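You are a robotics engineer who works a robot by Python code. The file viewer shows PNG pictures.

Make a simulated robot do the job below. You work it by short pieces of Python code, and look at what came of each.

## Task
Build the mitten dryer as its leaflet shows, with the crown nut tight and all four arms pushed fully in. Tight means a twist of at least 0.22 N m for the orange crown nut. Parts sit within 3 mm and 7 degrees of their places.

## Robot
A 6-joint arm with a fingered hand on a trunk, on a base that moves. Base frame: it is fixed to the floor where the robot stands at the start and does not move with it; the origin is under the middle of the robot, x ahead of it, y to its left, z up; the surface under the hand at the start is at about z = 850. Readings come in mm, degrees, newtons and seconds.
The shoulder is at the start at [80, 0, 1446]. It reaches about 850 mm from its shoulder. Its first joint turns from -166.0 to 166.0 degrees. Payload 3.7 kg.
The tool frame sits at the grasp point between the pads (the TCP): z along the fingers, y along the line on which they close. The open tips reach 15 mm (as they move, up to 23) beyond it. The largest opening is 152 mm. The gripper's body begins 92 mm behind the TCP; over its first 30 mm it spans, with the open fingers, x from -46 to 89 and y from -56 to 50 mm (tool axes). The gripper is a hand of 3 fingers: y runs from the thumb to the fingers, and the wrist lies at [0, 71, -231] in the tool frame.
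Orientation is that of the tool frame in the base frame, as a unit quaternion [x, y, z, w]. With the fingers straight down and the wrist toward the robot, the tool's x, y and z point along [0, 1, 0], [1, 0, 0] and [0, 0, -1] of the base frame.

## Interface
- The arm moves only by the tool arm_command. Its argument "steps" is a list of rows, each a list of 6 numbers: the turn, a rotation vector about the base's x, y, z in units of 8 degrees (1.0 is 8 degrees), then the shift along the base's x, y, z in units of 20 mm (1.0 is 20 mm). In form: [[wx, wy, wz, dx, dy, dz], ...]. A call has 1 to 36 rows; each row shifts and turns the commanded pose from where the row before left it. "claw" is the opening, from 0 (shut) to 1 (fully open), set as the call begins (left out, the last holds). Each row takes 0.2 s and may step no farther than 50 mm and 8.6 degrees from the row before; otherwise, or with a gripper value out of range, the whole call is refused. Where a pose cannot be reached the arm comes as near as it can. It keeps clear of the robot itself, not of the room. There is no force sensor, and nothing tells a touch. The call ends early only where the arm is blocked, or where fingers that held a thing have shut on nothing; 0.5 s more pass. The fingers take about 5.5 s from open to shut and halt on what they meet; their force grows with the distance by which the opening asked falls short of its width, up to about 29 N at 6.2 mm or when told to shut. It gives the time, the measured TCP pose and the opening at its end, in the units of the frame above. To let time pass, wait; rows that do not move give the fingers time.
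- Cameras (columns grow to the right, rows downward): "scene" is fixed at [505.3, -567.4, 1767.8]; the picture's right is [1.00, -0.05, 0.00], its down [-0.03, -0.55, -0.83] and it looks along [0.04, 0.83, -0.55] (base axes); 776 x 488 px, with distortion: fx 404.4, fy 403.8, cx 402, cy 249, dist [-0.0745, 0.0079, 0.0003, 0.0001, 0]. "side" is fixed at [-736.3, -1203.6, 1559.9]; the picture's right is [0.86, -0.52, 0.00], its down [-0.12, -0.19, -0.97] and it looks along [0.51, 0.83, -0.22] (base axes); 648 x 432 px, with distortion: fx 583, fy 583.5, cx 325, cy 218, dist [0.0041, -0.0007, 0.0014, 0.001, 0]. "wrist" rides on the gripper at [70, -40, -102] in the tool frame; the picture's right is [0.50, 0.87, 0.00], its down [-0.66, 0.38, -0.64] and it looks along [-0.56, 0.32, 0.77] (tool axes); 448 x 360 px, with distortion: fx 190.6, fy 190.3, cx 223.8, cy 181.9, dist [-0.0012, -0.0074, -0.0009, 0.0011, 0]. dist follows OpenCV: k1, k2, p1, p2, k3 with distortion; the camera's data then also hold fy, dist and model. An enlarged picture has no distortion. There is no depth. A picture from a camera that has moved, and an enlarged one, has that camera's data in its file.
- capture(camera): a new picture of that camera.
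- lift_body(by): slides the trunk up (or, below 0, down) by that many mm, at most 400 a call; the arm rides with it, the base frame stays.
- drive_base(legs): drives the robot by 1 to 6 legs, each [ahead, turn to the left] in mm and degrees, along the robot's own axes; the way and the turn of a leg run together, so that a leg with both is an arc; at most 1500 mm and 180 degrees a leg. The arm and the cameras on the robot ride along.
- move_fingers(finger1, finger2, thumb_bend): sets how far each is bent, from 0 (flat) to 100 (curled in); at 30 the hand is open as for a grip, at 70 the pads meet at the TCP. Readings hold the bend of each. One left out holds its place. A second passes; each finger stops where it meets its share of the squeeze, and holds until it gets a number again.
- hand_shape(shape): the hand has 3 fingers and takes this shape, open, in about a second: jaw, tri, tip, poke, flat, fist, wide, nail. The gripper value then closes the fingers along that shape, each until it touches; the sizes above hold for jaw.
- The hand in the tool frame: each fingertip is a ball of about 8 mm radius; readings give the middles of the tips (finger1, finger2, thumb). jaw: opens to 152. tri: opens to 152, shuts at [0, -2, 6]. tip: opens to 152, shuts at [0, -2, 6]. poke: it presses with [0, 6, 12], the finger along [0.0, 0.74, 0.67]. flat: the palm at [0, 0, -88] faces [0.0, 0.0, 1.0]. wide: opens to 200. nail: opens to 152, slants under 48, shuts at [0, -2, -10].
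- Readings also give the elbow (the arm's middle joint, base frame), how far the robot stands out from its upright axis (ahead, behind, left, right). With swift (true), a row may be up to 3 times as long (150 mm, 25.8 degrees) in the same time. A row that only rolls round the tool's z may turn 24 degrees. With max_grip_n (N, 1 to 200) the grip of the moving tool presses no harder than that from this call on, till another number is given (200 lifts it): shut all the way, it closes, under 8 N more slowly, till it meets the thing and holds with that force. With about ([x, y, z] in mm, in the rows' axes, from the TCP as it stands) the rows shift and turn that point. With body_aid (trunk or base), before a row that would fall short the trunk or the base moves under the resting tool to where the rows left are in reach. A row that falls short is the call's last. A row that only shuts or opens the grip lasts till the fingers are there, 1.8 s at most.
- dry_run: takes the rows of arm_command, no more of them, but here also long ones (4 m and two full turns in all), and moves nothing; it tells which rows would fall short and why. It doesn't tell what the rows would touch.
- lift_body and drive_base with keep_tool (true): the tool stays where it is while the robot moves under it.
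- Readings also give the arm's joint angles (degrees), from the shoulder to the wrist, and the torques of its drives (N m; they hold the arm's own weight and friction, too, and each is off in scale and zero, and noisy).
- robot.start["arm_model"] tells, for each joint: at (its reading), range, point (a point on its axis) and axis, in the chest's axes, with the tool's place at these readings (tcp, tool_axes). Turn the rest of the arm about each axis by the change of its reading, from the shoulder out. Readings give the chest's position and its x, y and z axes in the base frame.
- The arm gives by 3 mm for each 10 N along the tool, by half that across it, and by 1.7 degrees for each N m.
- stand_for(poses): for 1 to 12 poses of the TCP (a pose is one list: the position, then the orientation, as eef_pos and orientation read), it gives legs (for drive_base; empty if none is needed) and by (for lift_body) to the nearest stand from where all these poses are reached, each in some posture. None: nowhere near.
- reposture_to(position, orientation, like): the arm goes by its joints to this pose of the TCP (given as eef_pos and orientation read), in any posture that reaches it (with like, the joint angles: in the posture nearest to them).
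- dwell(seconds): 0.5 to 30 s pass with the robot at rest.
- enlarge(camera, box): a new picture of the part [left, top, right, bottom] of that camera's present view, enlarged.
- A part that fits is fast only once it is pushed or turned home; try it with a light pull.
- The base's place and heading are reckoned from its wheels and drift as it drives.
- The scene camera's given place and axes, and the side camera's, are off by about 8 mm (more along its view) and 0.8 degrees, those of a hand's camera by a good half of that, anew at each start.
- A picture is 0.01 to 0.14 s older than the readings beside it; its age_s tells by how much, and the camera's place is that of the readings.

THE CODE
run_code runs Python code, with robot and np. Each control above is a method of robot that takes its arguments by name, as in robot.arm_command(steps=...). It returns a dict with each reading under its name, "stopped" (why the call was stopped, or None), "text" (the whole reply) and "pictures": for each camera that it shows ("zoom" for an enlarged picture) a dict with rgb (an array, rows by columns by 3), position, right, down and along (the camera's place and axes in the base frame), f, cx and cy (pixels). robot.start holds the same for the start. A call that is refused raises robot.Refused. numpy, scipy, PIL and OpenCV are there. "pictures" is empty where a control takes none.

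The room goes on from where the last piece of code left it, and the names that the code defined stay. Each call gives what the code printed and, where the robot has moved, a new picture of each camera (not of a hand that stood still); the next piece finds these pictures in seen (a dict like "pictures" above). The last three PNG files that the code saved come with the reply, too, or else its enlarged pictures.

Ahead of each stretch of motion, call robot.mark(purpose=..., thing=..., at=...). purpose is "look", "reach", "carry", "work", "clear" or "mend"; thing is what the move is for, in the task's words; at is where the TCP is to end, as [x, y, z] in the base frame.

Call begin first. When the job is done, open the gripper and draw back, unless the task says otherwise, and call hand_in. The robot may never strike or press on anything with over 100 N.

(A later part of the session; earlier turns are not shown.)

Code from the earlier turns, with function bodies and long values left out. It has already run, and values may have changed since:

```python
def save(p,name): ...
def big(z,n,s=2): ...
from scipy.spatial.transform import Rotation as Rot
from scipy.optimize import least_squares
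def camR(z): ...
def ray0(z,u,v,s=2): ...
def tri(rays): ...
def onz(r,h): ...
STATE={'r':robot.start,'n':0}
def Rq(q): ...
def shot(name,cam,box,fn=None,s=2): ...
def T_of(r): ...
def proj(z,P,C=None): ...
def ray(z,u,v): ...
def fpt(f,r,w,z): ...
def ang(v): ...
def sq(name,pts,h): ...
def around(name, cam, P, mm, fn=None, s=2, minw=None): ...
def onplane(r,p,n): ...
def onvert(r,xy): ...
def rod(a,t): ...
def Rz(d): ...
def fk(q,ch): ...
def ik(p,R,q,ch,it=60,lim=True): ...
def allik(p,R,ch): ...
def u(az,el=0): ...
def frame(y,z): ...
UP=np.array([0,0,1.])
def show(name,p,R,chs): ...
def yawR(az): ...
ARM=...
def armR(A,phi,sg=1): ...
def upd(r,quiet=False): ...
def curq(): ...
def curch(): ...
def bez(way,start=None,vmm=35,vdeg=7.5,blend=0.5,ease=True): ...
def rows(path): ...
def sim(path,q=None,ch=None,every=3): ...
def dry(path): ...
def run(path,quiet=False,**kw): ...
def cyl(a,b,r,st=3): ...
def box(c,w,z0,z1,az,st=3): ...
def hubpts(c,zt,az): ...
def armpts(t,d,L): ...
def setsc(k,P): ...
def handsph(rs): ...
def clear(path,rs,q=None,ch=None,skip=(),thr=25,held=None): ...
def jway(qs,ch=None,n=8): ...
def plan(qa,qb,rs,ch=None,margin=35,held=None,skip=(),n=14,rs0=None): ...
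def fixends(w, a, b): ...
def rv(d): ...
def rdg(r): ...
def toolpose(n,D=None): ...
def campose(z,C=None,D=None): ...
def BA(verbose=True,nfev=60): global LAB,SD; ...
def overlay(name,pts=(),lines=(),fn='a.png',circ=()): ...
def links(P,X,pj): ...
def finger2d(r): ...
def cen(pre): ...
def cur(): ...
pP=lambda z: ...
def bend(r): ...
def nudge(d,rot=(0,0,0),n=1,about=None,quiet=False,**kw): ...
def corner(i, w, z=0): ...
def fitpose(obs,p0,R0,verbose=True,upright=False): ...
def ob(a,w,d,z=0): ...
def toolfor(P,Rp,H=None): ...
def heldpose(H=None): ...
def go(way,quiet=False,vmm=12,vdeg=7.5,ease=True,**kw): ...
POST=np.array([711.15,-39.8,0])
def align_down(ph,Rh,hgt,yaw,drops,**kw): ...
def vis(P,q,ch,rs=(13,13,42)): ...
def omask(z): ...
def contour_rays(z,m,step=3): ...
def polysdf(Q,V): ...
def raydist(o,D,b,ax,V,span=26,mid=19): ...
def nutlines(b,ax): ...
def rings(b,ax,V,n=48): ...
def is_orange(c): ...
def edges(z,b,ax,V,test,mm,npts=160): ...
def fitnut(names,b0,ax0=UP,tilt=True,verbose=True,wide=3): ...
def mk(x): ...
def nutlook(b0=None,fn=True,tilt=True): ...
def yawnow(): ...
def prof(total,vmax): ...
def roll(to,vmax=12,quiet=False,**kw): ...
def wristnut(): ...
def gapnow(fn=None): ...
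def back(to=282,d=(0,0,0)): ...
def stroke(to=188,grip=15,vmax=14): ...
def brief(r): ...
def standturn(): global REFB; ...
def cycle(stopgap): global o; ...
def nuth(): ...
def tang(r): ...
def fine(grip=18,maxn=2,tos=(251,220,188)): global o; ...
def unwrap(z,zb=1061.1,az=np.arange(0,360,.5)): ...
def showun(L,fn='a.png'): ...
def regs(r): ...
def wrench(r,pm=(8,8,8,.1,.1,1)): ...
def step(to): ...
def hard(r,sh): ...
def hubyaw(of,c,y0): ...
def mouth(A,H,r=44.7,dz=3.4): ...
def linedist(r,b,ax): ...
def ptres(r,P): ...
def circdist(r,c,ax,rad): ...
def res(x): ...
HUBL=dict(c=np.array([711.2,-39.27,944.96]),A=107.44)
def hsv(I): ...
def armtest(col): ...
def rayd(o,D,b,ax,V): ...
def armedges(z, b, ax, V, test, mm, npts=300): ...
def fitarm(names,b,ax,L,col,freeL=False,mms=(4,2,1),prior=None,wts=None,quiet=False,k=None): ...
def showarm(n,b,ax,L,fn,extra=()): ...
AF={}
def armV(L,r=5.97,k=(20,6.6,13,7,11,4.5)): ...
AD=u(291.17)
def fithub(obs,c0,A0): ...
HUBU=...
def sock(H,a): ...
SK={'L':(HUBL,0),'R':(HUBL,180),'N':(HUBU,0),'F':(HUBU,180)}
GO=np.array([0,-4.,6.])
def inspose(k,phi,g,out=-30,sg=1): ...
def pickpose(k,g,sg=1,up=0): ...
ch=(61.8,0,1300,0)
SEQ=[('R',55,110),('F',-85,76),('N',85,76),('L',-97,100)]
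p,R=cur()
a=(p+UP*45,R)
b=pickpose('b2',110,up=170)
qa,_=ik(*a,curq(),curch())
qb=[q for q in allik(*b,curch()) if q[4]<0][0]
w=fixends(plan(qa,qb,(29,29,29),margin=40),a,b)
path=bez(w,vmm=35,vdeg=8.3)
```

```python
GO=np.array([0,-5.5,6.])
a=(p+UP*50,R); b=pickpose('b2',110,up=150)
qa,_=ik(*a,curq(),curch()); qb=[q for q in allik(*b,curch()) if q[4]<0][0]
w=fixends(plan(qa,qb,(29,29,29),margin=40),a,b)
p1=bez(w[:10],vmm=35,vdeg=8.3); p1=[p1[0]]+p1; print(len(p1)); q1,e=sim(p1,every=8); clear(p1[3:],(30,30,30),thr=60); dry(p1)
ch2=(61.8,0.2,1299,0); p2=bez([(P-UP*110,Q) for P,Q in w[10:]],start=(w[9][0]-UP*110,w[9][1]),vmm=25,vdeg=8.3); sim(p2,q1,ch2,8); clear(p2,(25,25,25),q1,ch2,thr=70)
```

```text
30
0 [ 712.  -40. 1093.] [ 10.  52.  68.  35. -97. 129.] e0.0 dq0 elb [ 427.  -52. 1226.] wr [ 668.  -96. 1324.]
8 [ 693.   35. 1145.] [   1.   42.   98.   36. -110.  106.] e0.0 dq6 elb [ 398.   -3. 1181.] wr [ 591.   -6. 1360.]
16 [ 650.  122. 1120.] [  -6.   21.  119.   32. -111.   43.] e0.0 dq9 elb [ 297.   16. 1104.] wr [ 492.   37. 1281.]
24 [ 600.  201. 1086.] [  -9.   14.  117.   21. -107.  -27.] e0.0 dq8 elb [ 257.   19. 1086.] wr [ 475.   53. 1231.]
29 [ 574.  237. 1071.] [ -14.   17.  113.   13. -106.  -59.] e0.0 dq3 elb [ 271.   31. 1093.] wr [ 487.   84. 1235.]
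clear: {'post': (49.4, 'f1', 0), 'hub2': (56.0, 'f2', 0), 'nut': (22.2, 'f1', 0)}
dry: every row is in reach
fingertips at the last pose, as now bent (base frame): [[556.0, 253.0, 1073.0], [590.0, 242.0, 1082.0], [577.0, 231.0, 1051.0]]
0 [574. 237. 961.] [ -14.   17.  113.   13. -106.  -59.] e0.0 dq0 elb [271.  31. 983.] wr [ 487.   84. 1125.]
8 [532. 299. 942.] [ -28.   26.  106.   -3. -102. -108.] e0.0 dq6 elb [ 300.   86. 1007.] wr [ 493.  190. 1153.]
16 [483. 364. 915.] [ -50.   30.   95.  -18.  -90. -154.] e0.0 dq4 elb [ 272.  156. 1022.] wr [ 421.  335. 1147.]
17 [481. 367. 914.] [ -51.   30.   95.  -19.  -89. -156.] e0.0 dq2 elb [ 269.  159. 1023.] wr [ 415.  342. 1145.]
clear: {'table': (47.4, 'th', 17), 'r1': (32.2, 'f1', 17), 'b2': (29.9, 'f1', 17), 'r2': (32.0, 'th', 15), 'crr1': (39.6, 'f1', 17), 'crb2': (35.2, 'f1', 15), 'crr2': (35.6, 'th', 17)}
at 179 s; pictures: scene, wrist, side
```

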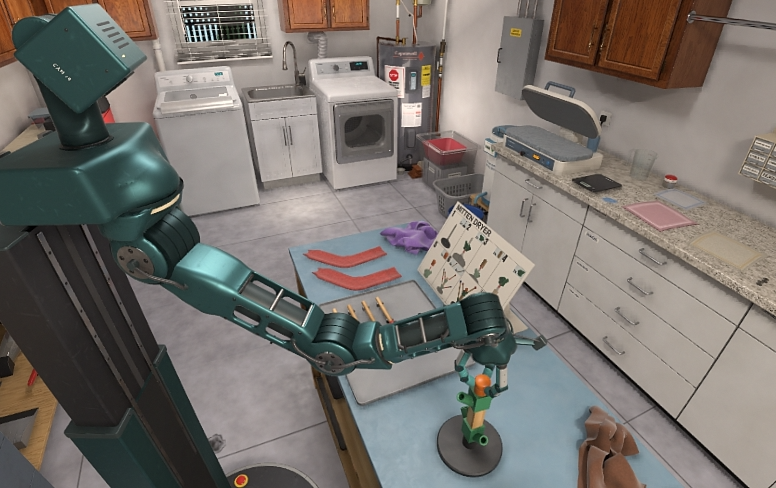

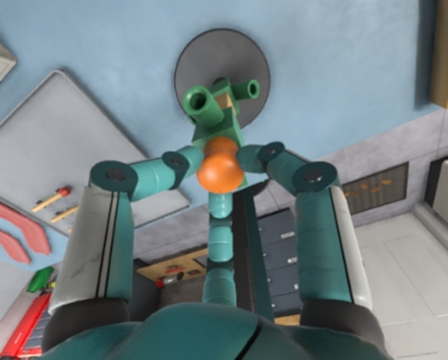

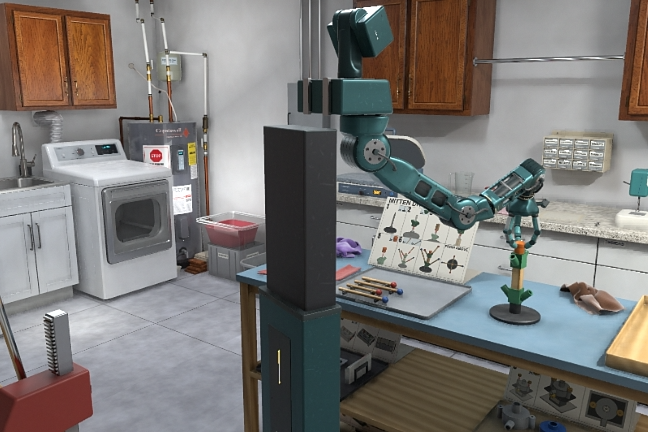

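```python
robot.mark(purpose='clear',thing='orange crown nut',at=(p+UP*50).tolist())
r=upd(robot.arm_command(steps=[[0]*6],claw=0.3))
if min(np.hypot(t[0],t[1]) for t in r['fingertips'])>27:
    robot.mark(purpose='reach',thing='long blue arm (first)',at=pickpose('b2',110)[0].tolist())
    r=run(bez(w[:10],vmm=35,vdeg=8.3))
    if not r['stopped']:
        r=upd(robot.lift_body(by=-110))
        way=[(P-UP*110,Q) for P,Q in w[10:]]+[pickpose('b2',110,up=24)]
        p2=bez(way,vmm=25,vdeg=8.3); clear(p2,(25,25,25),thr=30)
        r=run(p2,claw=0.225)
        t=ARM['b2'][0]+AD*110
        around('wa','wrist',t,170,'a.png'); around('sa','side',t+UP*15,190,'b.png'); around('ca','scene',t+UP*15,230,'c.png');
```

```text
#78 {'stopped': None, 'time_s': 179.9, 'eef_pos': [710.1, -40.9, 1093.9], 'orientation': [0.943, -0.333, -0.002, 0.0], 'width': 45.3, 'bend': [58.0, 59.0, 58.0], 'fingertips': [[26.4, 15.0, 5.7], [-25.3, 15.2, 6.0], [-0.5, -32.0, 6.4]], 'joint angles': [10.3, 51.7, 0.0, 68.2, 34.6, -96.8, 130.0], 'joint torques': [2.28, 14.46, 1.58, 3.74, 0.58, 0.55, 0.22], 'chest position': [60.6, 0.2, 1409.3]}
#79 {'stopped': None, 'time_s': 185.9, 'eef_pos': [574.8, 237.8, 1069.4], 'orientation': [0.031, 0.851, 0.493, 0.179], 'width': 45.7, 'bend': [58.0, 58.0, 58.0], 'fingertips': [[27.3, 14.4, 5.6], [-27.1, 15.2, 6.2], [-0.4, -31.1, 6.2]], 'joint angles': [-13.5, 17.3, 0.0, 112.6, 13.1, -105.5, -59.6], 'joint torques': [1.86, 8.86, 1.64, 3.9, 0.41, 0.5, 0.31], 'chest position': [60.5, 0.6, 1409.3]}
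  off by [ 0.57  0.37 -0.68] [ 0.07 -0.2   0.45]
#80 {'stopped': None, 'time_s': 187.8, 'eef_pos': [575.0, 238.3, 960.7], 'orientation': [0.032, 0.851, 0.493, 0.179], 'width': 45.7, 'bend': [58.0, 58.0, 58.0], 'fingertips': [[27.3, 14.4, 5.6], [-27.1, 15.2, 6.2], [-0.4, -31.1, 6.2]], 'joint angles': [-13.4, 17.3, 0.0, 112.7, 13.2, -105.5, -59.4], 'joint torques': [1.86, 8.25, 1.65, 3.7, 0.31, 0.68, 0.26], 'chest position': [61.3, -0.0, 1300.2]}
clear: {'r1': (21.0, 'f1', 18), 'b2': (16.1, 'f1', 18), 'r2': (23.3, 'th', 18), 'crr1': (27.7, 'f1', 18), 'crb2': (23.8, 'f1', 18), 'crr2': (22.1, 'th', 18)}
#81 {'stopped': None, 'time_s': 191.8, 'eef_pos': [480.8, 366.0, 898.1], 'orientation': [0.825, -0.565, 0.002, 0.0], 'width': 34.8, 'bend': [61.0, 61.0, 61.0], 'fingertips': [[21.4, 13.4, 6.4], [-22.0, 13.5, 7.1], [0.0, -24.7, 6.4]], 'joint angles': [-51.3, 29.2, 0.0, 93.1, -19.0, -86.4, -154.8], 'joint torques': [2.18, 11.57, 2.01, 4.3, -0.11, 0.63, 0.26], 'chest position': [61.5, -0.0, 1300.2]}
  off by [-0.01 -1.47  0.09] [-0.05 -0.19 -0.02]
at 192 s; pictures: scene, wrist, side, a.png, b.png, c.png
```

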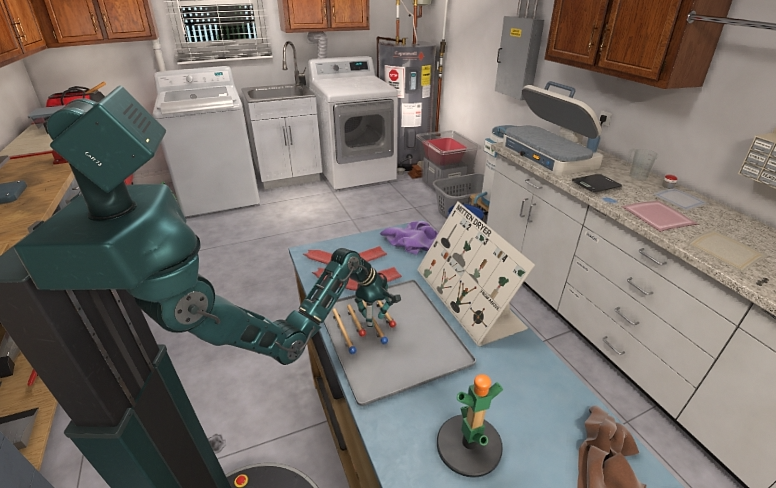

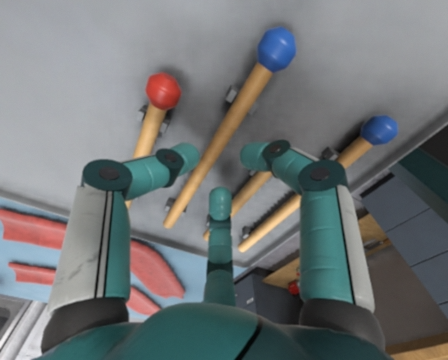

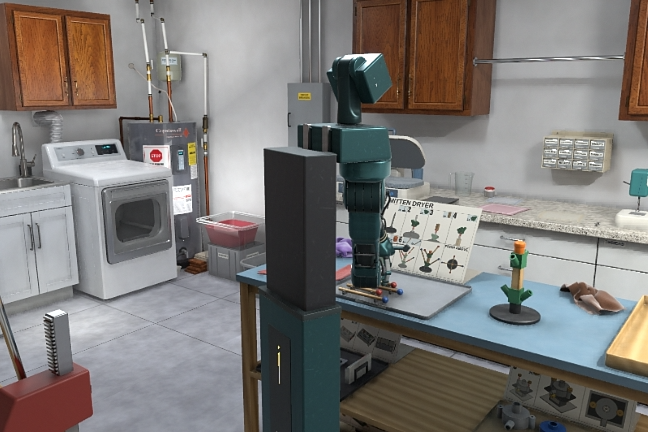

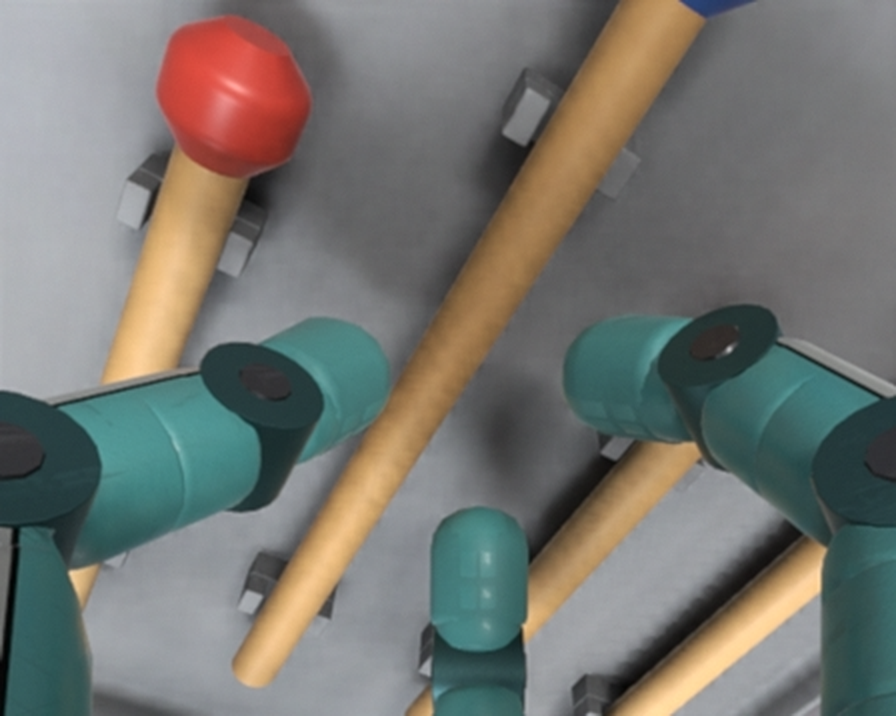

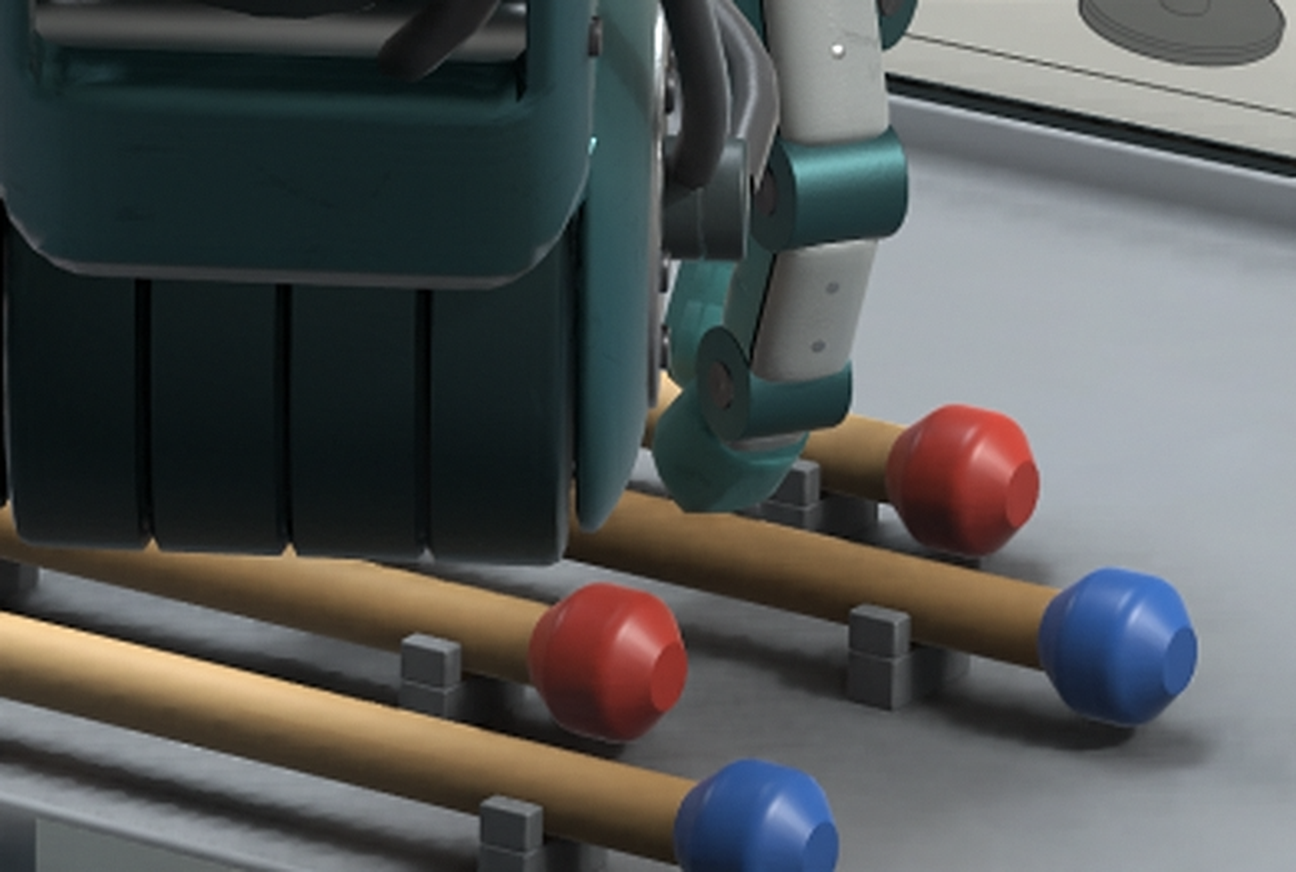

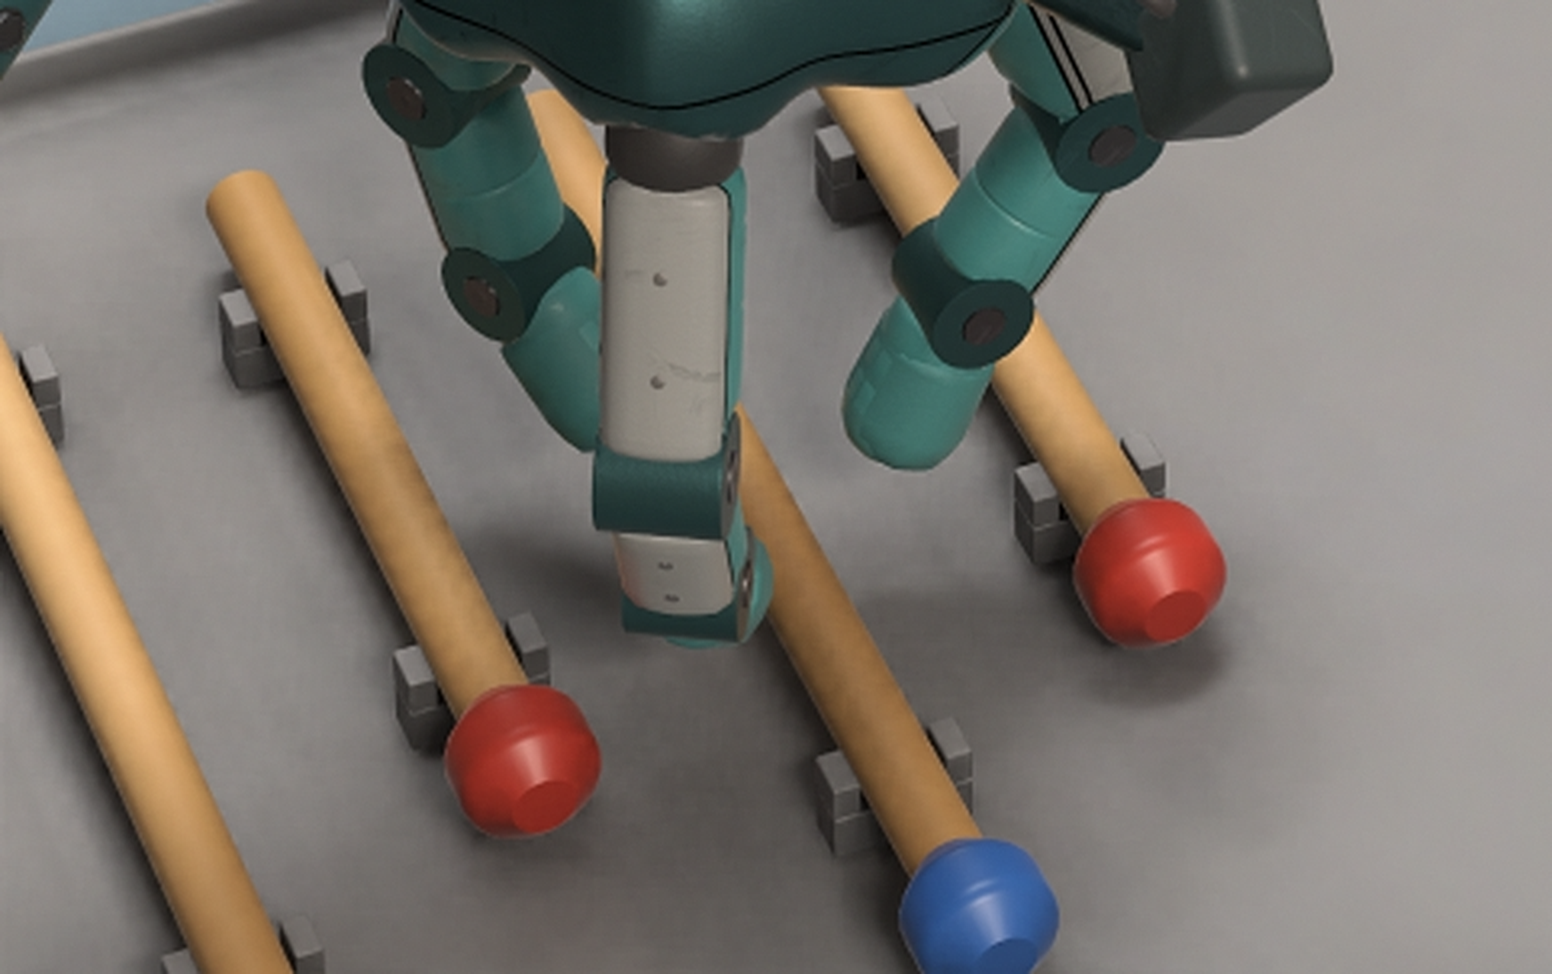

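```python
def wshot(fn=None): return shot('wf','wrist',[50,0,398,280],fn)
def intool(b,ax,g):
    p,R=cur(); a=R.T@ax; t=R.T@(b-p); c=t+a*(-t[0]/a[0]); print('  in tool: s=%.1f y=%.2f z=%.2f, tilt y %.2f z %.2f'%(-t[0]/a[0],c[1],c[2],np.degrees(a[1]),np.degrees(a[2]))); return t,a
wshot()
for k in('b2','r2','b1'):
    f=fitarm(['wf','wa'],ARM[k][0],AD,ARM[k][1],k[0]); print(f[0]-ARM[k][0]); intool(f[0],f[1],110)
intool(ARM['b2'][0],AD,110)
p,R=cur(); T=[(p+R@np.array(t),8) for t in STATE['r']['fingertips']]
overlay('ca',circ=T,fn='a.png'); overlay('sa',circ=T,fn='b.png'); overlay('wa',circ=T,fn='c.png');
```

```text
arm tip [447.55 472.15 868.13] az -69.13 el -0.26 L 200.0 ['wf 212/299 rms0.22 mean-0.11 tip8 knob58', 'wa 235/268 rms0.15 mean-0.01 tip12 knob1']
[ 1.15  0.4  -0.17]
  in tool: s=111.4 y=-6.57 z=30.78, tilt y 0.29 z 0.37
arm tip [496.2  490.22 856.85] az -69.85 el 5.03 L 145.0 ['wf 151/202 rms0.24 mean-0.05 tip4 knob78', 'wa 179/199 rms0.22 mean0.02 tip4 knob77']
[  3.23   0.59 -11.45]
  in tool: s=111.1 y=-57.08 z=31.95, tilt y 0.99 z -4.91
arm tip [353.83 436.53 867.44] az -67.94 el 1.28 L 200.0 ['wf 164/221 rms0.16 mean-0.06 tip7 knob51', 'wa 146/151 rms0.09 mean0.10 tip0 knob0']
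[ 0.69  0.76 -0.86]
  in tool: s=112.0 y=91.35 z=28.20, tilt y -0.91 z -1.16
  in tool: s=111.4 y=-5.95 z=30.10, tilt y -0.02 z 0.11
at 192 s; pictures: a.png, b.png, c.png
```

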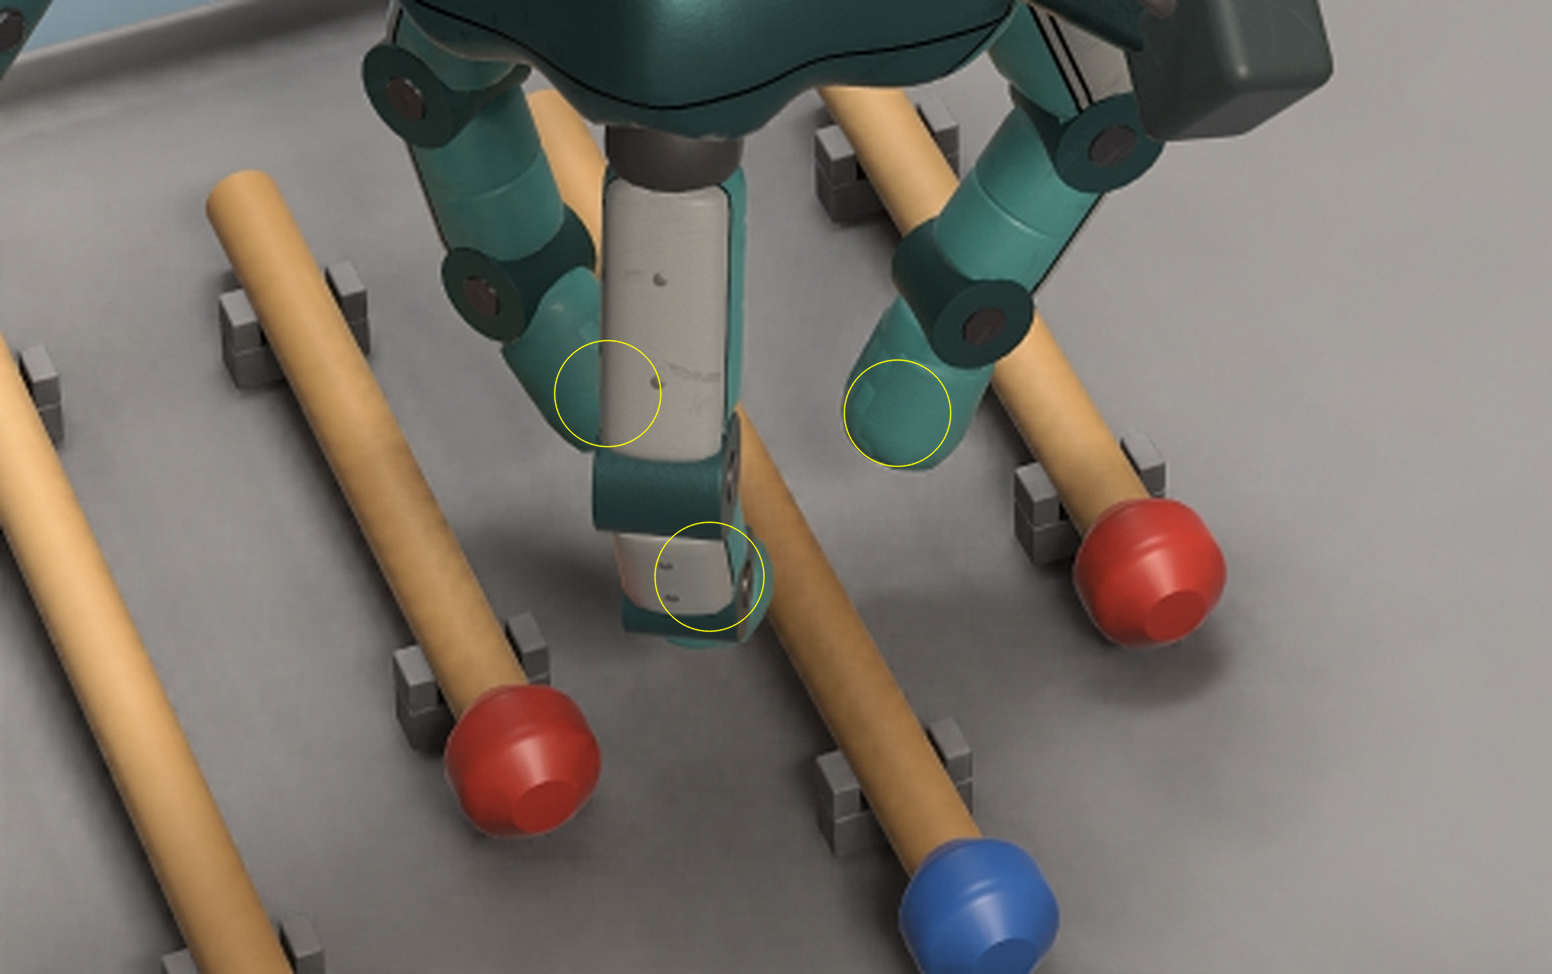

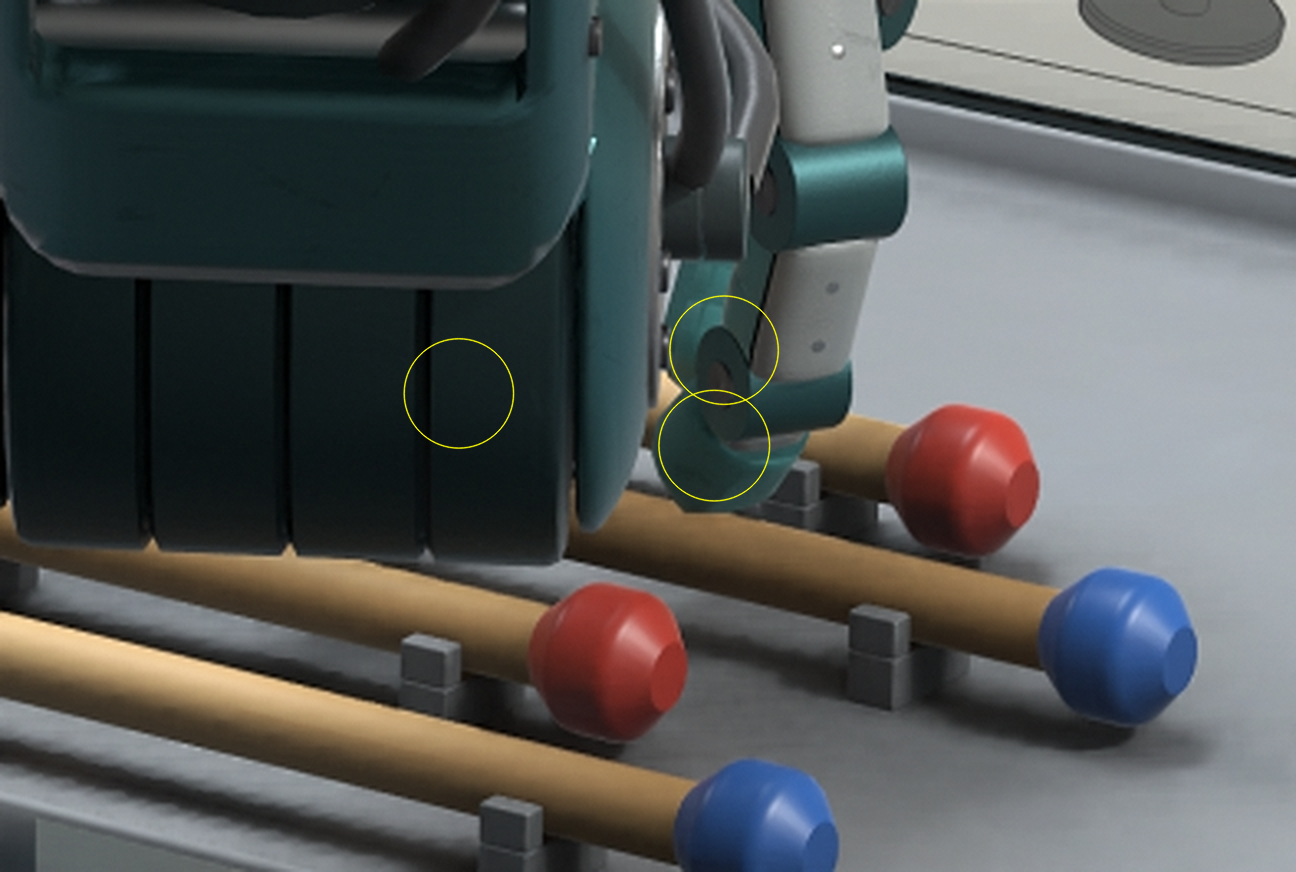

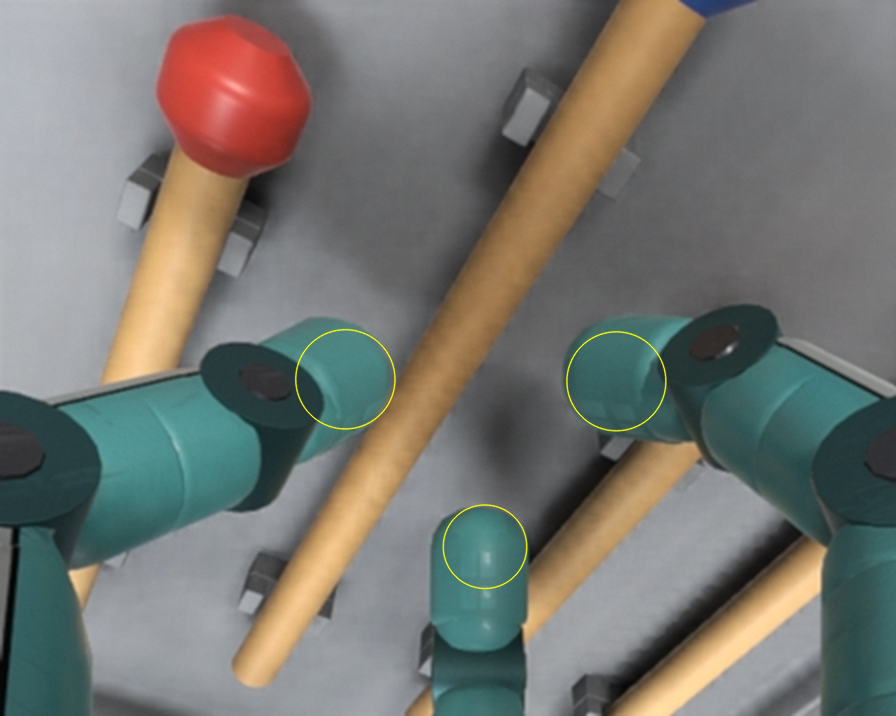

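```python
p,R=cur()
r=go([(p+R@np.array([0,-1.0,23.9]),R)],vmm=10)
r=upd(robot.arm_command(steps=[[0]*6],claw=0,max_grip_n=20))
p,R=cur(); print(wrench(r)[0])
wshot('a.png'); around('wa','wrist',p,110,'b.png'); around('sa','side',p,230); around('ca','scene',p,260,'c.png')
f=fitarm(['wf','wa'],ARM['b2'][0],AD,200,'b'); intool(f[0],f[1],110)
f=fitarm(['sa','ca'],ARM['b2'][0],AD,200,'b'); intool(f[0],f[1],110);
```

```text
#82 {'stopped': None, 'time_s': 193.1, 'eef_pos': [480.8, 369.1, 872.2], 'orientation': [0.824, -0.566, 0.001, -0.001], 'width': 34.8, 'bend': [61.0, 61.0, 61.0], 'fingertips': [[21.4, 13.4, 6.4], [-22.0, 13.5, 7.1], [0.0, -24.7, 6.4]], 'joint angles': [-51.4, 27.8, 0.0, 89.7, -19.2, -81.9, -153.1], 'joint torques': [1.81, 10.66, 1.81, 4.56, -0.21, 0.73, 0.25], 'chest position': [61.2, 0.2, 1300.2]}
  off by [-1.06  2.16 -1.66] [ 0.09  0.03 -0.09]
#83 {'stopped': None, 'time_s': 195.2, 'eef_pos': [481.9, 368.5, 873.5], 'orientation': [0.824, -0.566, 0.001, -0.001], 'width': 12.1, 'bend': [71.0, 71.0, 64.0], 'fingertips': [[4.7, 3.0, 4.6], [-5.5, 2.4, 4.1], [0.4, -19.5, 6.4]], 'joint angles': [-51.3, 27.8, 0.0, 89.6, -19.2, -81.8, -153.1], 'joint torques': [1.55, 11.65, 1.76, 4.29, -0.36, 0.74, 0.22], 'chest position': [61.3, 0.3, 1300.2]}
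[ 0.54  0.14  0.37 -0.07 -0.04 -0.  ]
arm tip [453.19 475.58 875.62] az -70.82 el -2.21 L 200.0 ['wf 230/298 rms0.24 mean-0.03 tip9 knob66', 'wa 233/239 rms0.12 mean0.04 tip0 knob0']
  in tool: s=111.1 y=-8.29 z=1.96, tilt y 1.85 z 2.23
arm tip [452.7  475.25 875.06] az -70.85 el -2.31 L 200.0 ['sa 90/99 rms0.19 mean0.06 tip0 knob34', 'ca 150/167 rms0.16 mean0.04 tip0 knob43']
  in tool: s=111.0 y=-7.66 z=2.70, tilt y 1.88 z 2.33
at 195 s; pictures: scene, wrist, side, a.png, b.png, c.png
```

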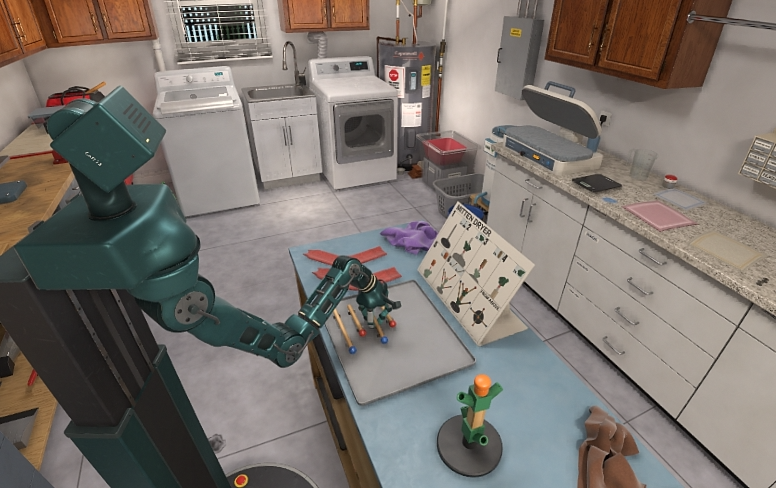

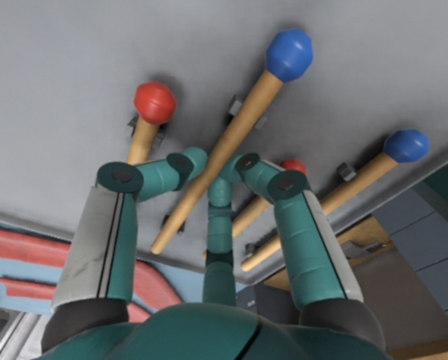

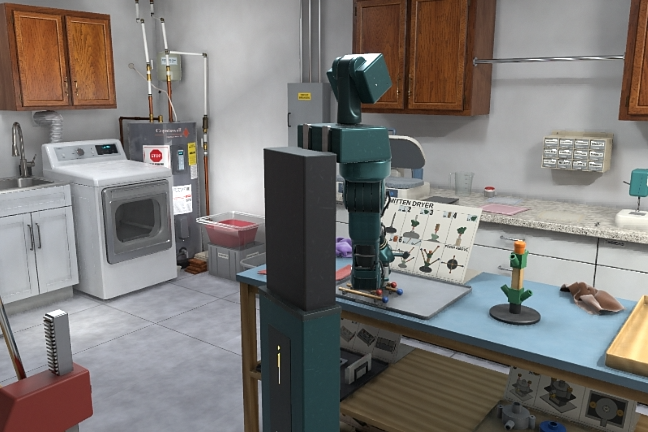

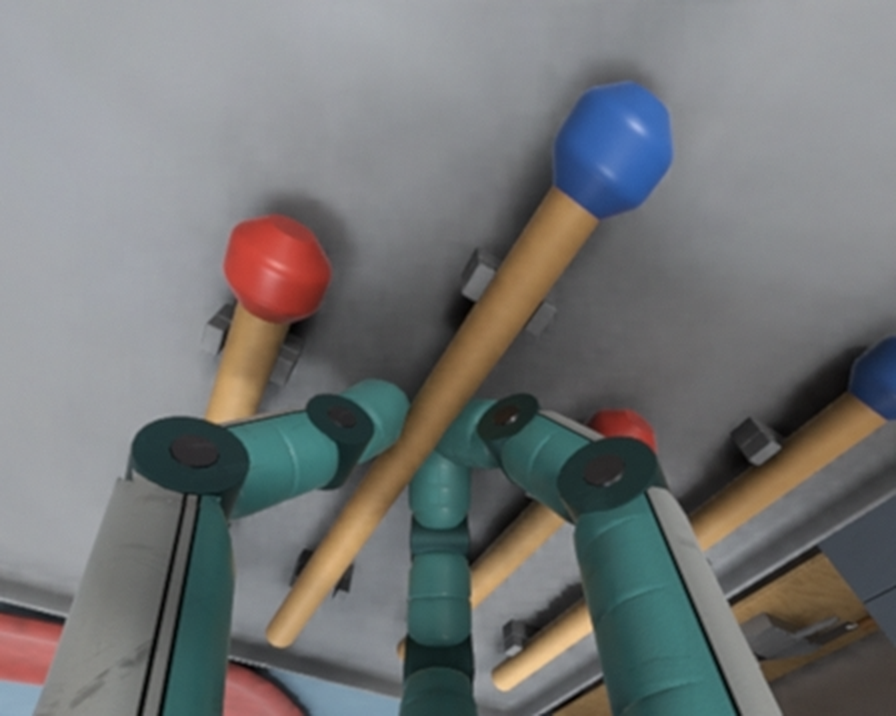

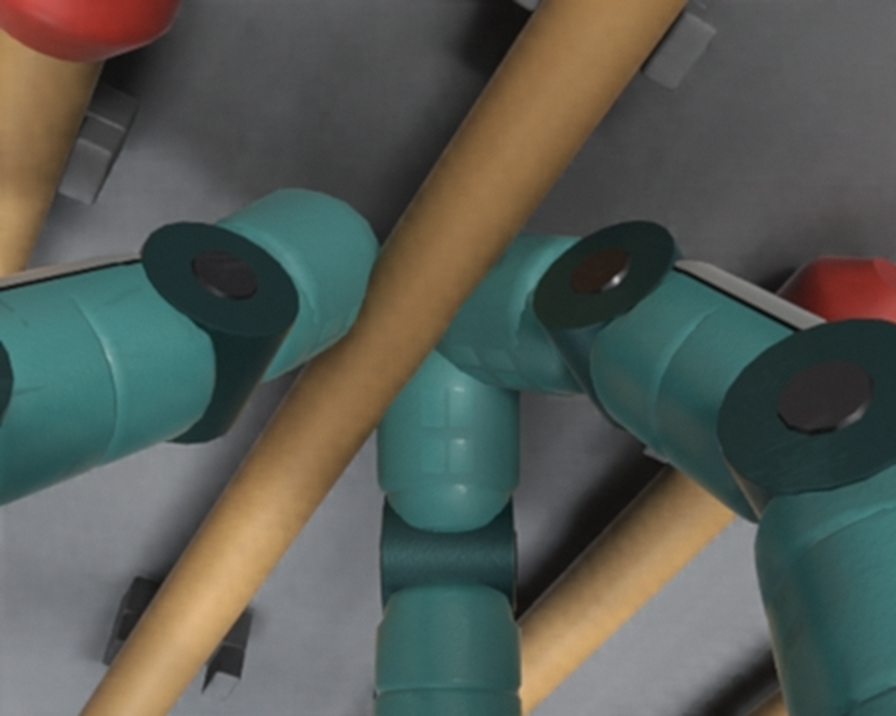

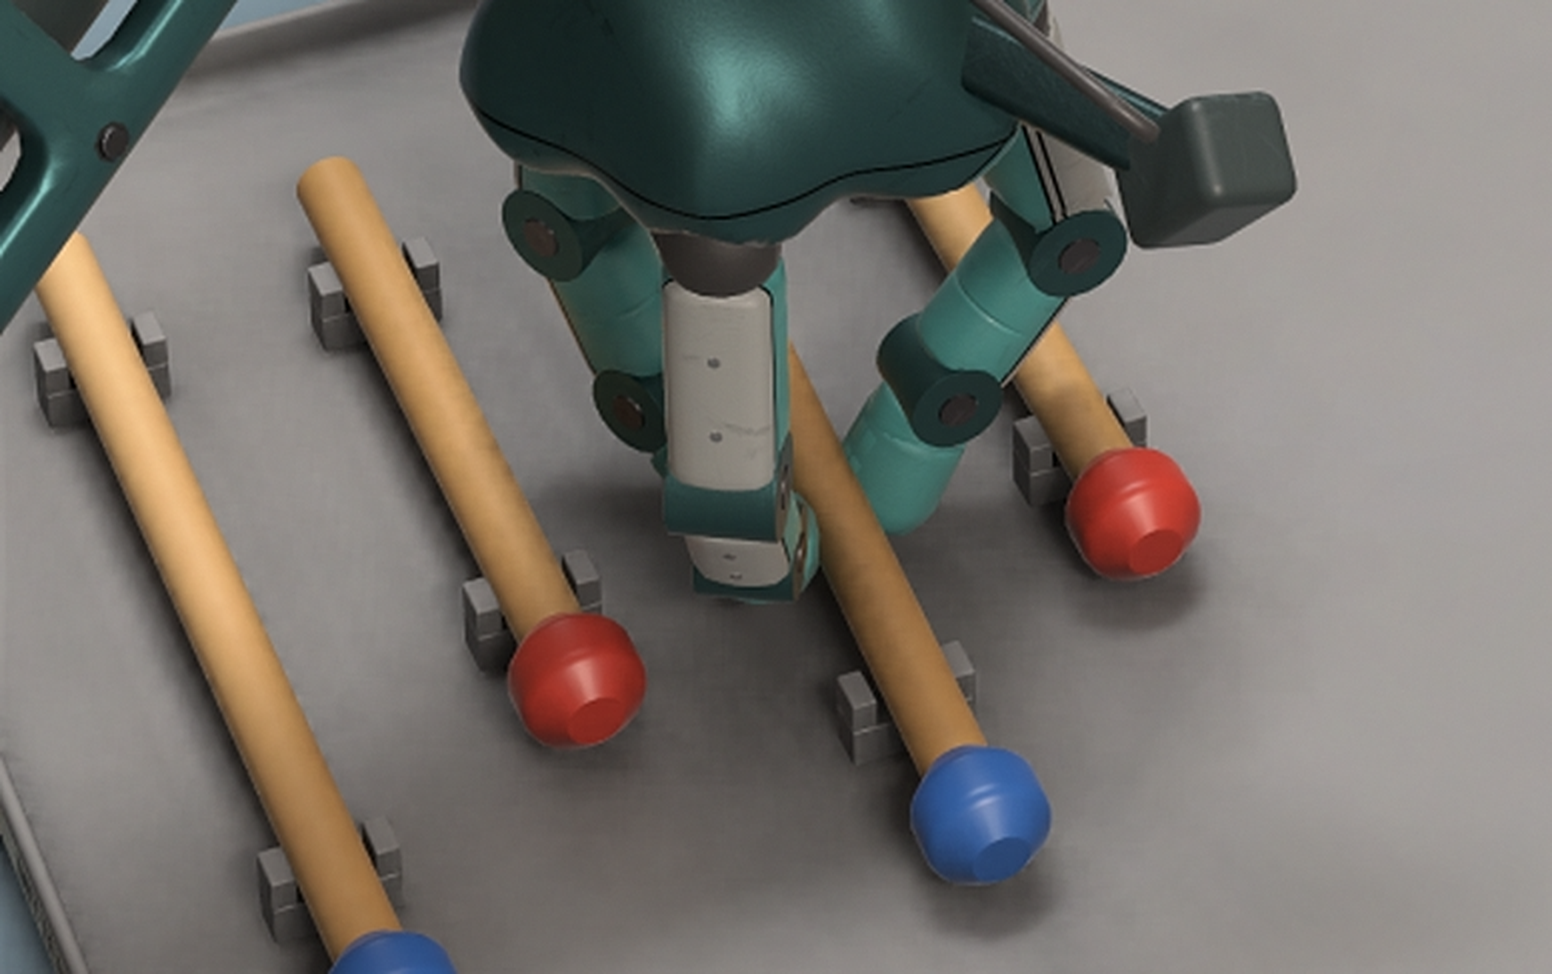

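```python
def sockV(): return np.array([(0,0),(10.3,0),(10.3,22),(0,22)],float)
def green(I):
    h,s,v=hsv(I); return (h>110)&(h<160)&(s>.25)
def sockrings(k):
    m,d,A=sock(*SK[k]); return rings(m,d,np.array([(0,0),(10.3,0),(8.2,0),(6.2,-2),(0,0)]))
def hublines(H):
    c=[H['c']+u(H['A']+45+90*i)*18*2**.5 for i in range(5)]; return [c]+[[k,k-UP*45.8] for k in c]
around('h1','scene',POST+UP*995,260); around('h2','side',POST+UP*985,290)
LN=sum([sockrings(k) for k in SK],[])+hublines(HUBL)+hublines(HUBU)
overlay('h1',lines=LN,fn='a.png'); overlay('h2',lines=LN,fn='b.png')
TH,AH=intool(f[0],f[1],110)
def heldpts(t,a,L): return np.array([t+a*s for s in np.linspace(-6,L+8,14)])
def align(a,b):
    v=np.cross(a,b); n=np.linalg.norm(v); return Rot.from_rotvec(v/(n+1e-12)*np.arctan2(n,a@b)).as_matrix()
def inspose2(k,phi,out,t=None,a=None):
    t=TH if t is None else t; a=AH if a is None else a
    m,d,A=sock(*SK[k]); R=armR(A,phi); R=align(R@a,d)@R; return m+d*out-R@t,R
p,R=cur(); a=(p+UP*45,R); b=inspose2('R',55,45)
qa,_=ik(*a,curq(),curch()); qb=[q for q in allik(*b,curch()) if q[4]<0][0]; print(qa,qb)
w=fixends(plan(qa,qb,(8,8,20),margin=50,held=heldpts(TH,AH,200)),a,b)
path=bez(w+[inspose2('R',55,9)],vmm=35,vdeg=8.3); print(len(path)); sim(path); clear(path[4:],(8,8,20),qa,thr=70,held=heldpts(TH,AH,200),skip=('b2',))
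print([ (P+Q@TH).round().tolist() for P,Q in path[::4]])
```

```text
in tool: s=111.0 y=-7.66 z=2.70, tilt y 1.88 z 2.33
[ -51.29   30.78   94.76  -18.97  -89.5  -155.81] [ 28.86  25.67  91.5   72.78 -52.52  73.59]
41
0 [482. 368. 873.] [ -51.   28.   90.  -19.  -82. -153.] e0.0 dq0 elb [ 260.  148. 1014.] wr [ 415.  342. 1104.]
3 [494. 353. 929.] [ -46.   31.   98.  -14.  -92. -151.] e0.0 dq4 elb [ 283.  147. 1024.] wr [ 441.  309. 1160.]
6 [524. 314. 962.] [ -32.   30.  104.   -1.  -98. -137.] e0.0 dq5 elb [ 312.  108. 1023.] wr [ 491.  220. 1182.]
9 [ 551.  265. 1004.] [ -18.   30.  109.   14. -103. -121.] e0.0 dq5 elb [ 333.   62. 1022.] wr [ 522.  123. 1196.]
12 [ 578.  212. 1047.] [  -4.   30.  110.   28. -105. -104.] e0.0 dq6 elb [ 342.   16. 1022.] wr [ 537.   30. 1199.]
15 [ 606.  162. 1087.] [   7.   30.  108.   41. -105.  -86.] e0.0 dq6 elb [ 340.  -22. 1022.] wr [ 541.  -45. 1192.]
18 [ 635.  111. 1125.] [  14.   29.  106.   52. -102.  -67.] e0.0 dq6 elb [ 333.  -49. 1020.] wr [ 536. -102. 1181.]
21 [ 661.   59. 1159.] [ 20.  29. 104.  62. -97. -47.] e0.0 dq7 elb [ 324.  -67. 1018.] wr [ 526. -140. 1170.]
24 [ 683.    6. 1184.] [ 24.  28. 104.  69. -92. -26.] e0.0 dq7 elb [ 314.  -76. 1014.] wr [ 514. -165. 1162.]
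27 [ 700.  -45. 1194.] [ 26.  26. 105.  75. -85.  -4.] e0.0 dq7 elb [ 305.  -81. 1010.] wr [ 503. -178. 1156.]
30 [ 715.  -90. 1184.] [ 28.  25. 105.  78. -77.  17.] e0.0 dq7 elb [ 299.  -82. 1007.] wr [ 497. -186. 1148.]
33 [ 731. -131. 1151.] [ 28.  25. 102.  78. -69.  38.] e0.0 dq7 elb [ 296.  -83. 1006.] wr [ 498. -192. 1136.]
36 [ 745. -167. 1099.] [ 29.  25.  97.  76. -60.  58.] e0.0 dq7 elb [ 296.  -84. 1006.] wr [ 506. -199. 1116.]
39 [ 748. -177. 1033.] [ 27.  23.  92.  73. -51.  72.] e0.0 dq3 elb [ 288.  -76. 1000.] wr [ 512. -191. 1081.]
40 [ 745. -168. 1023.] [ 26.  21.  93.  73. -50.  71.] e0.0 dq2 elb [282. -70. 995.] wr [ 509. -182. 1071.]
clear: {'post': (40.1, 'held', 36), 'table': (57.5, 'held', 0), 'r1': (62.7, 'f1', 0), 'r2': (48.9, 'th', 0), 'foot': (53.8, 'held', 36), 'hub1': (2.2, 'held', 36), 'spacer': (33.4, 'held', 36), 'hub2': (46.8, 'body', 36), 'nut': (46.3, 'held', 22), 'crb2': (55.0, 'f1', 0), 'crr2': (62.9, 'th', 0)}
[[453.0, 475.0, 875.0], [500.0, 449.0, 965.0], [586.0, 367.0, 1047.0], [660.0, 250.0, 1112.0], [716.0, 130.0, 1145.0], [749.0, 21.0, 1152.0], [758.0, -60.0, 1136.0], [750.0, -104.0, 1101.0], [738.0, -116.0, 1054.0], [732.0, -114.0, 1002.0], [726.0, -88.0, 948.0]]
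at 195 s; pictures: a.png, b.png
```

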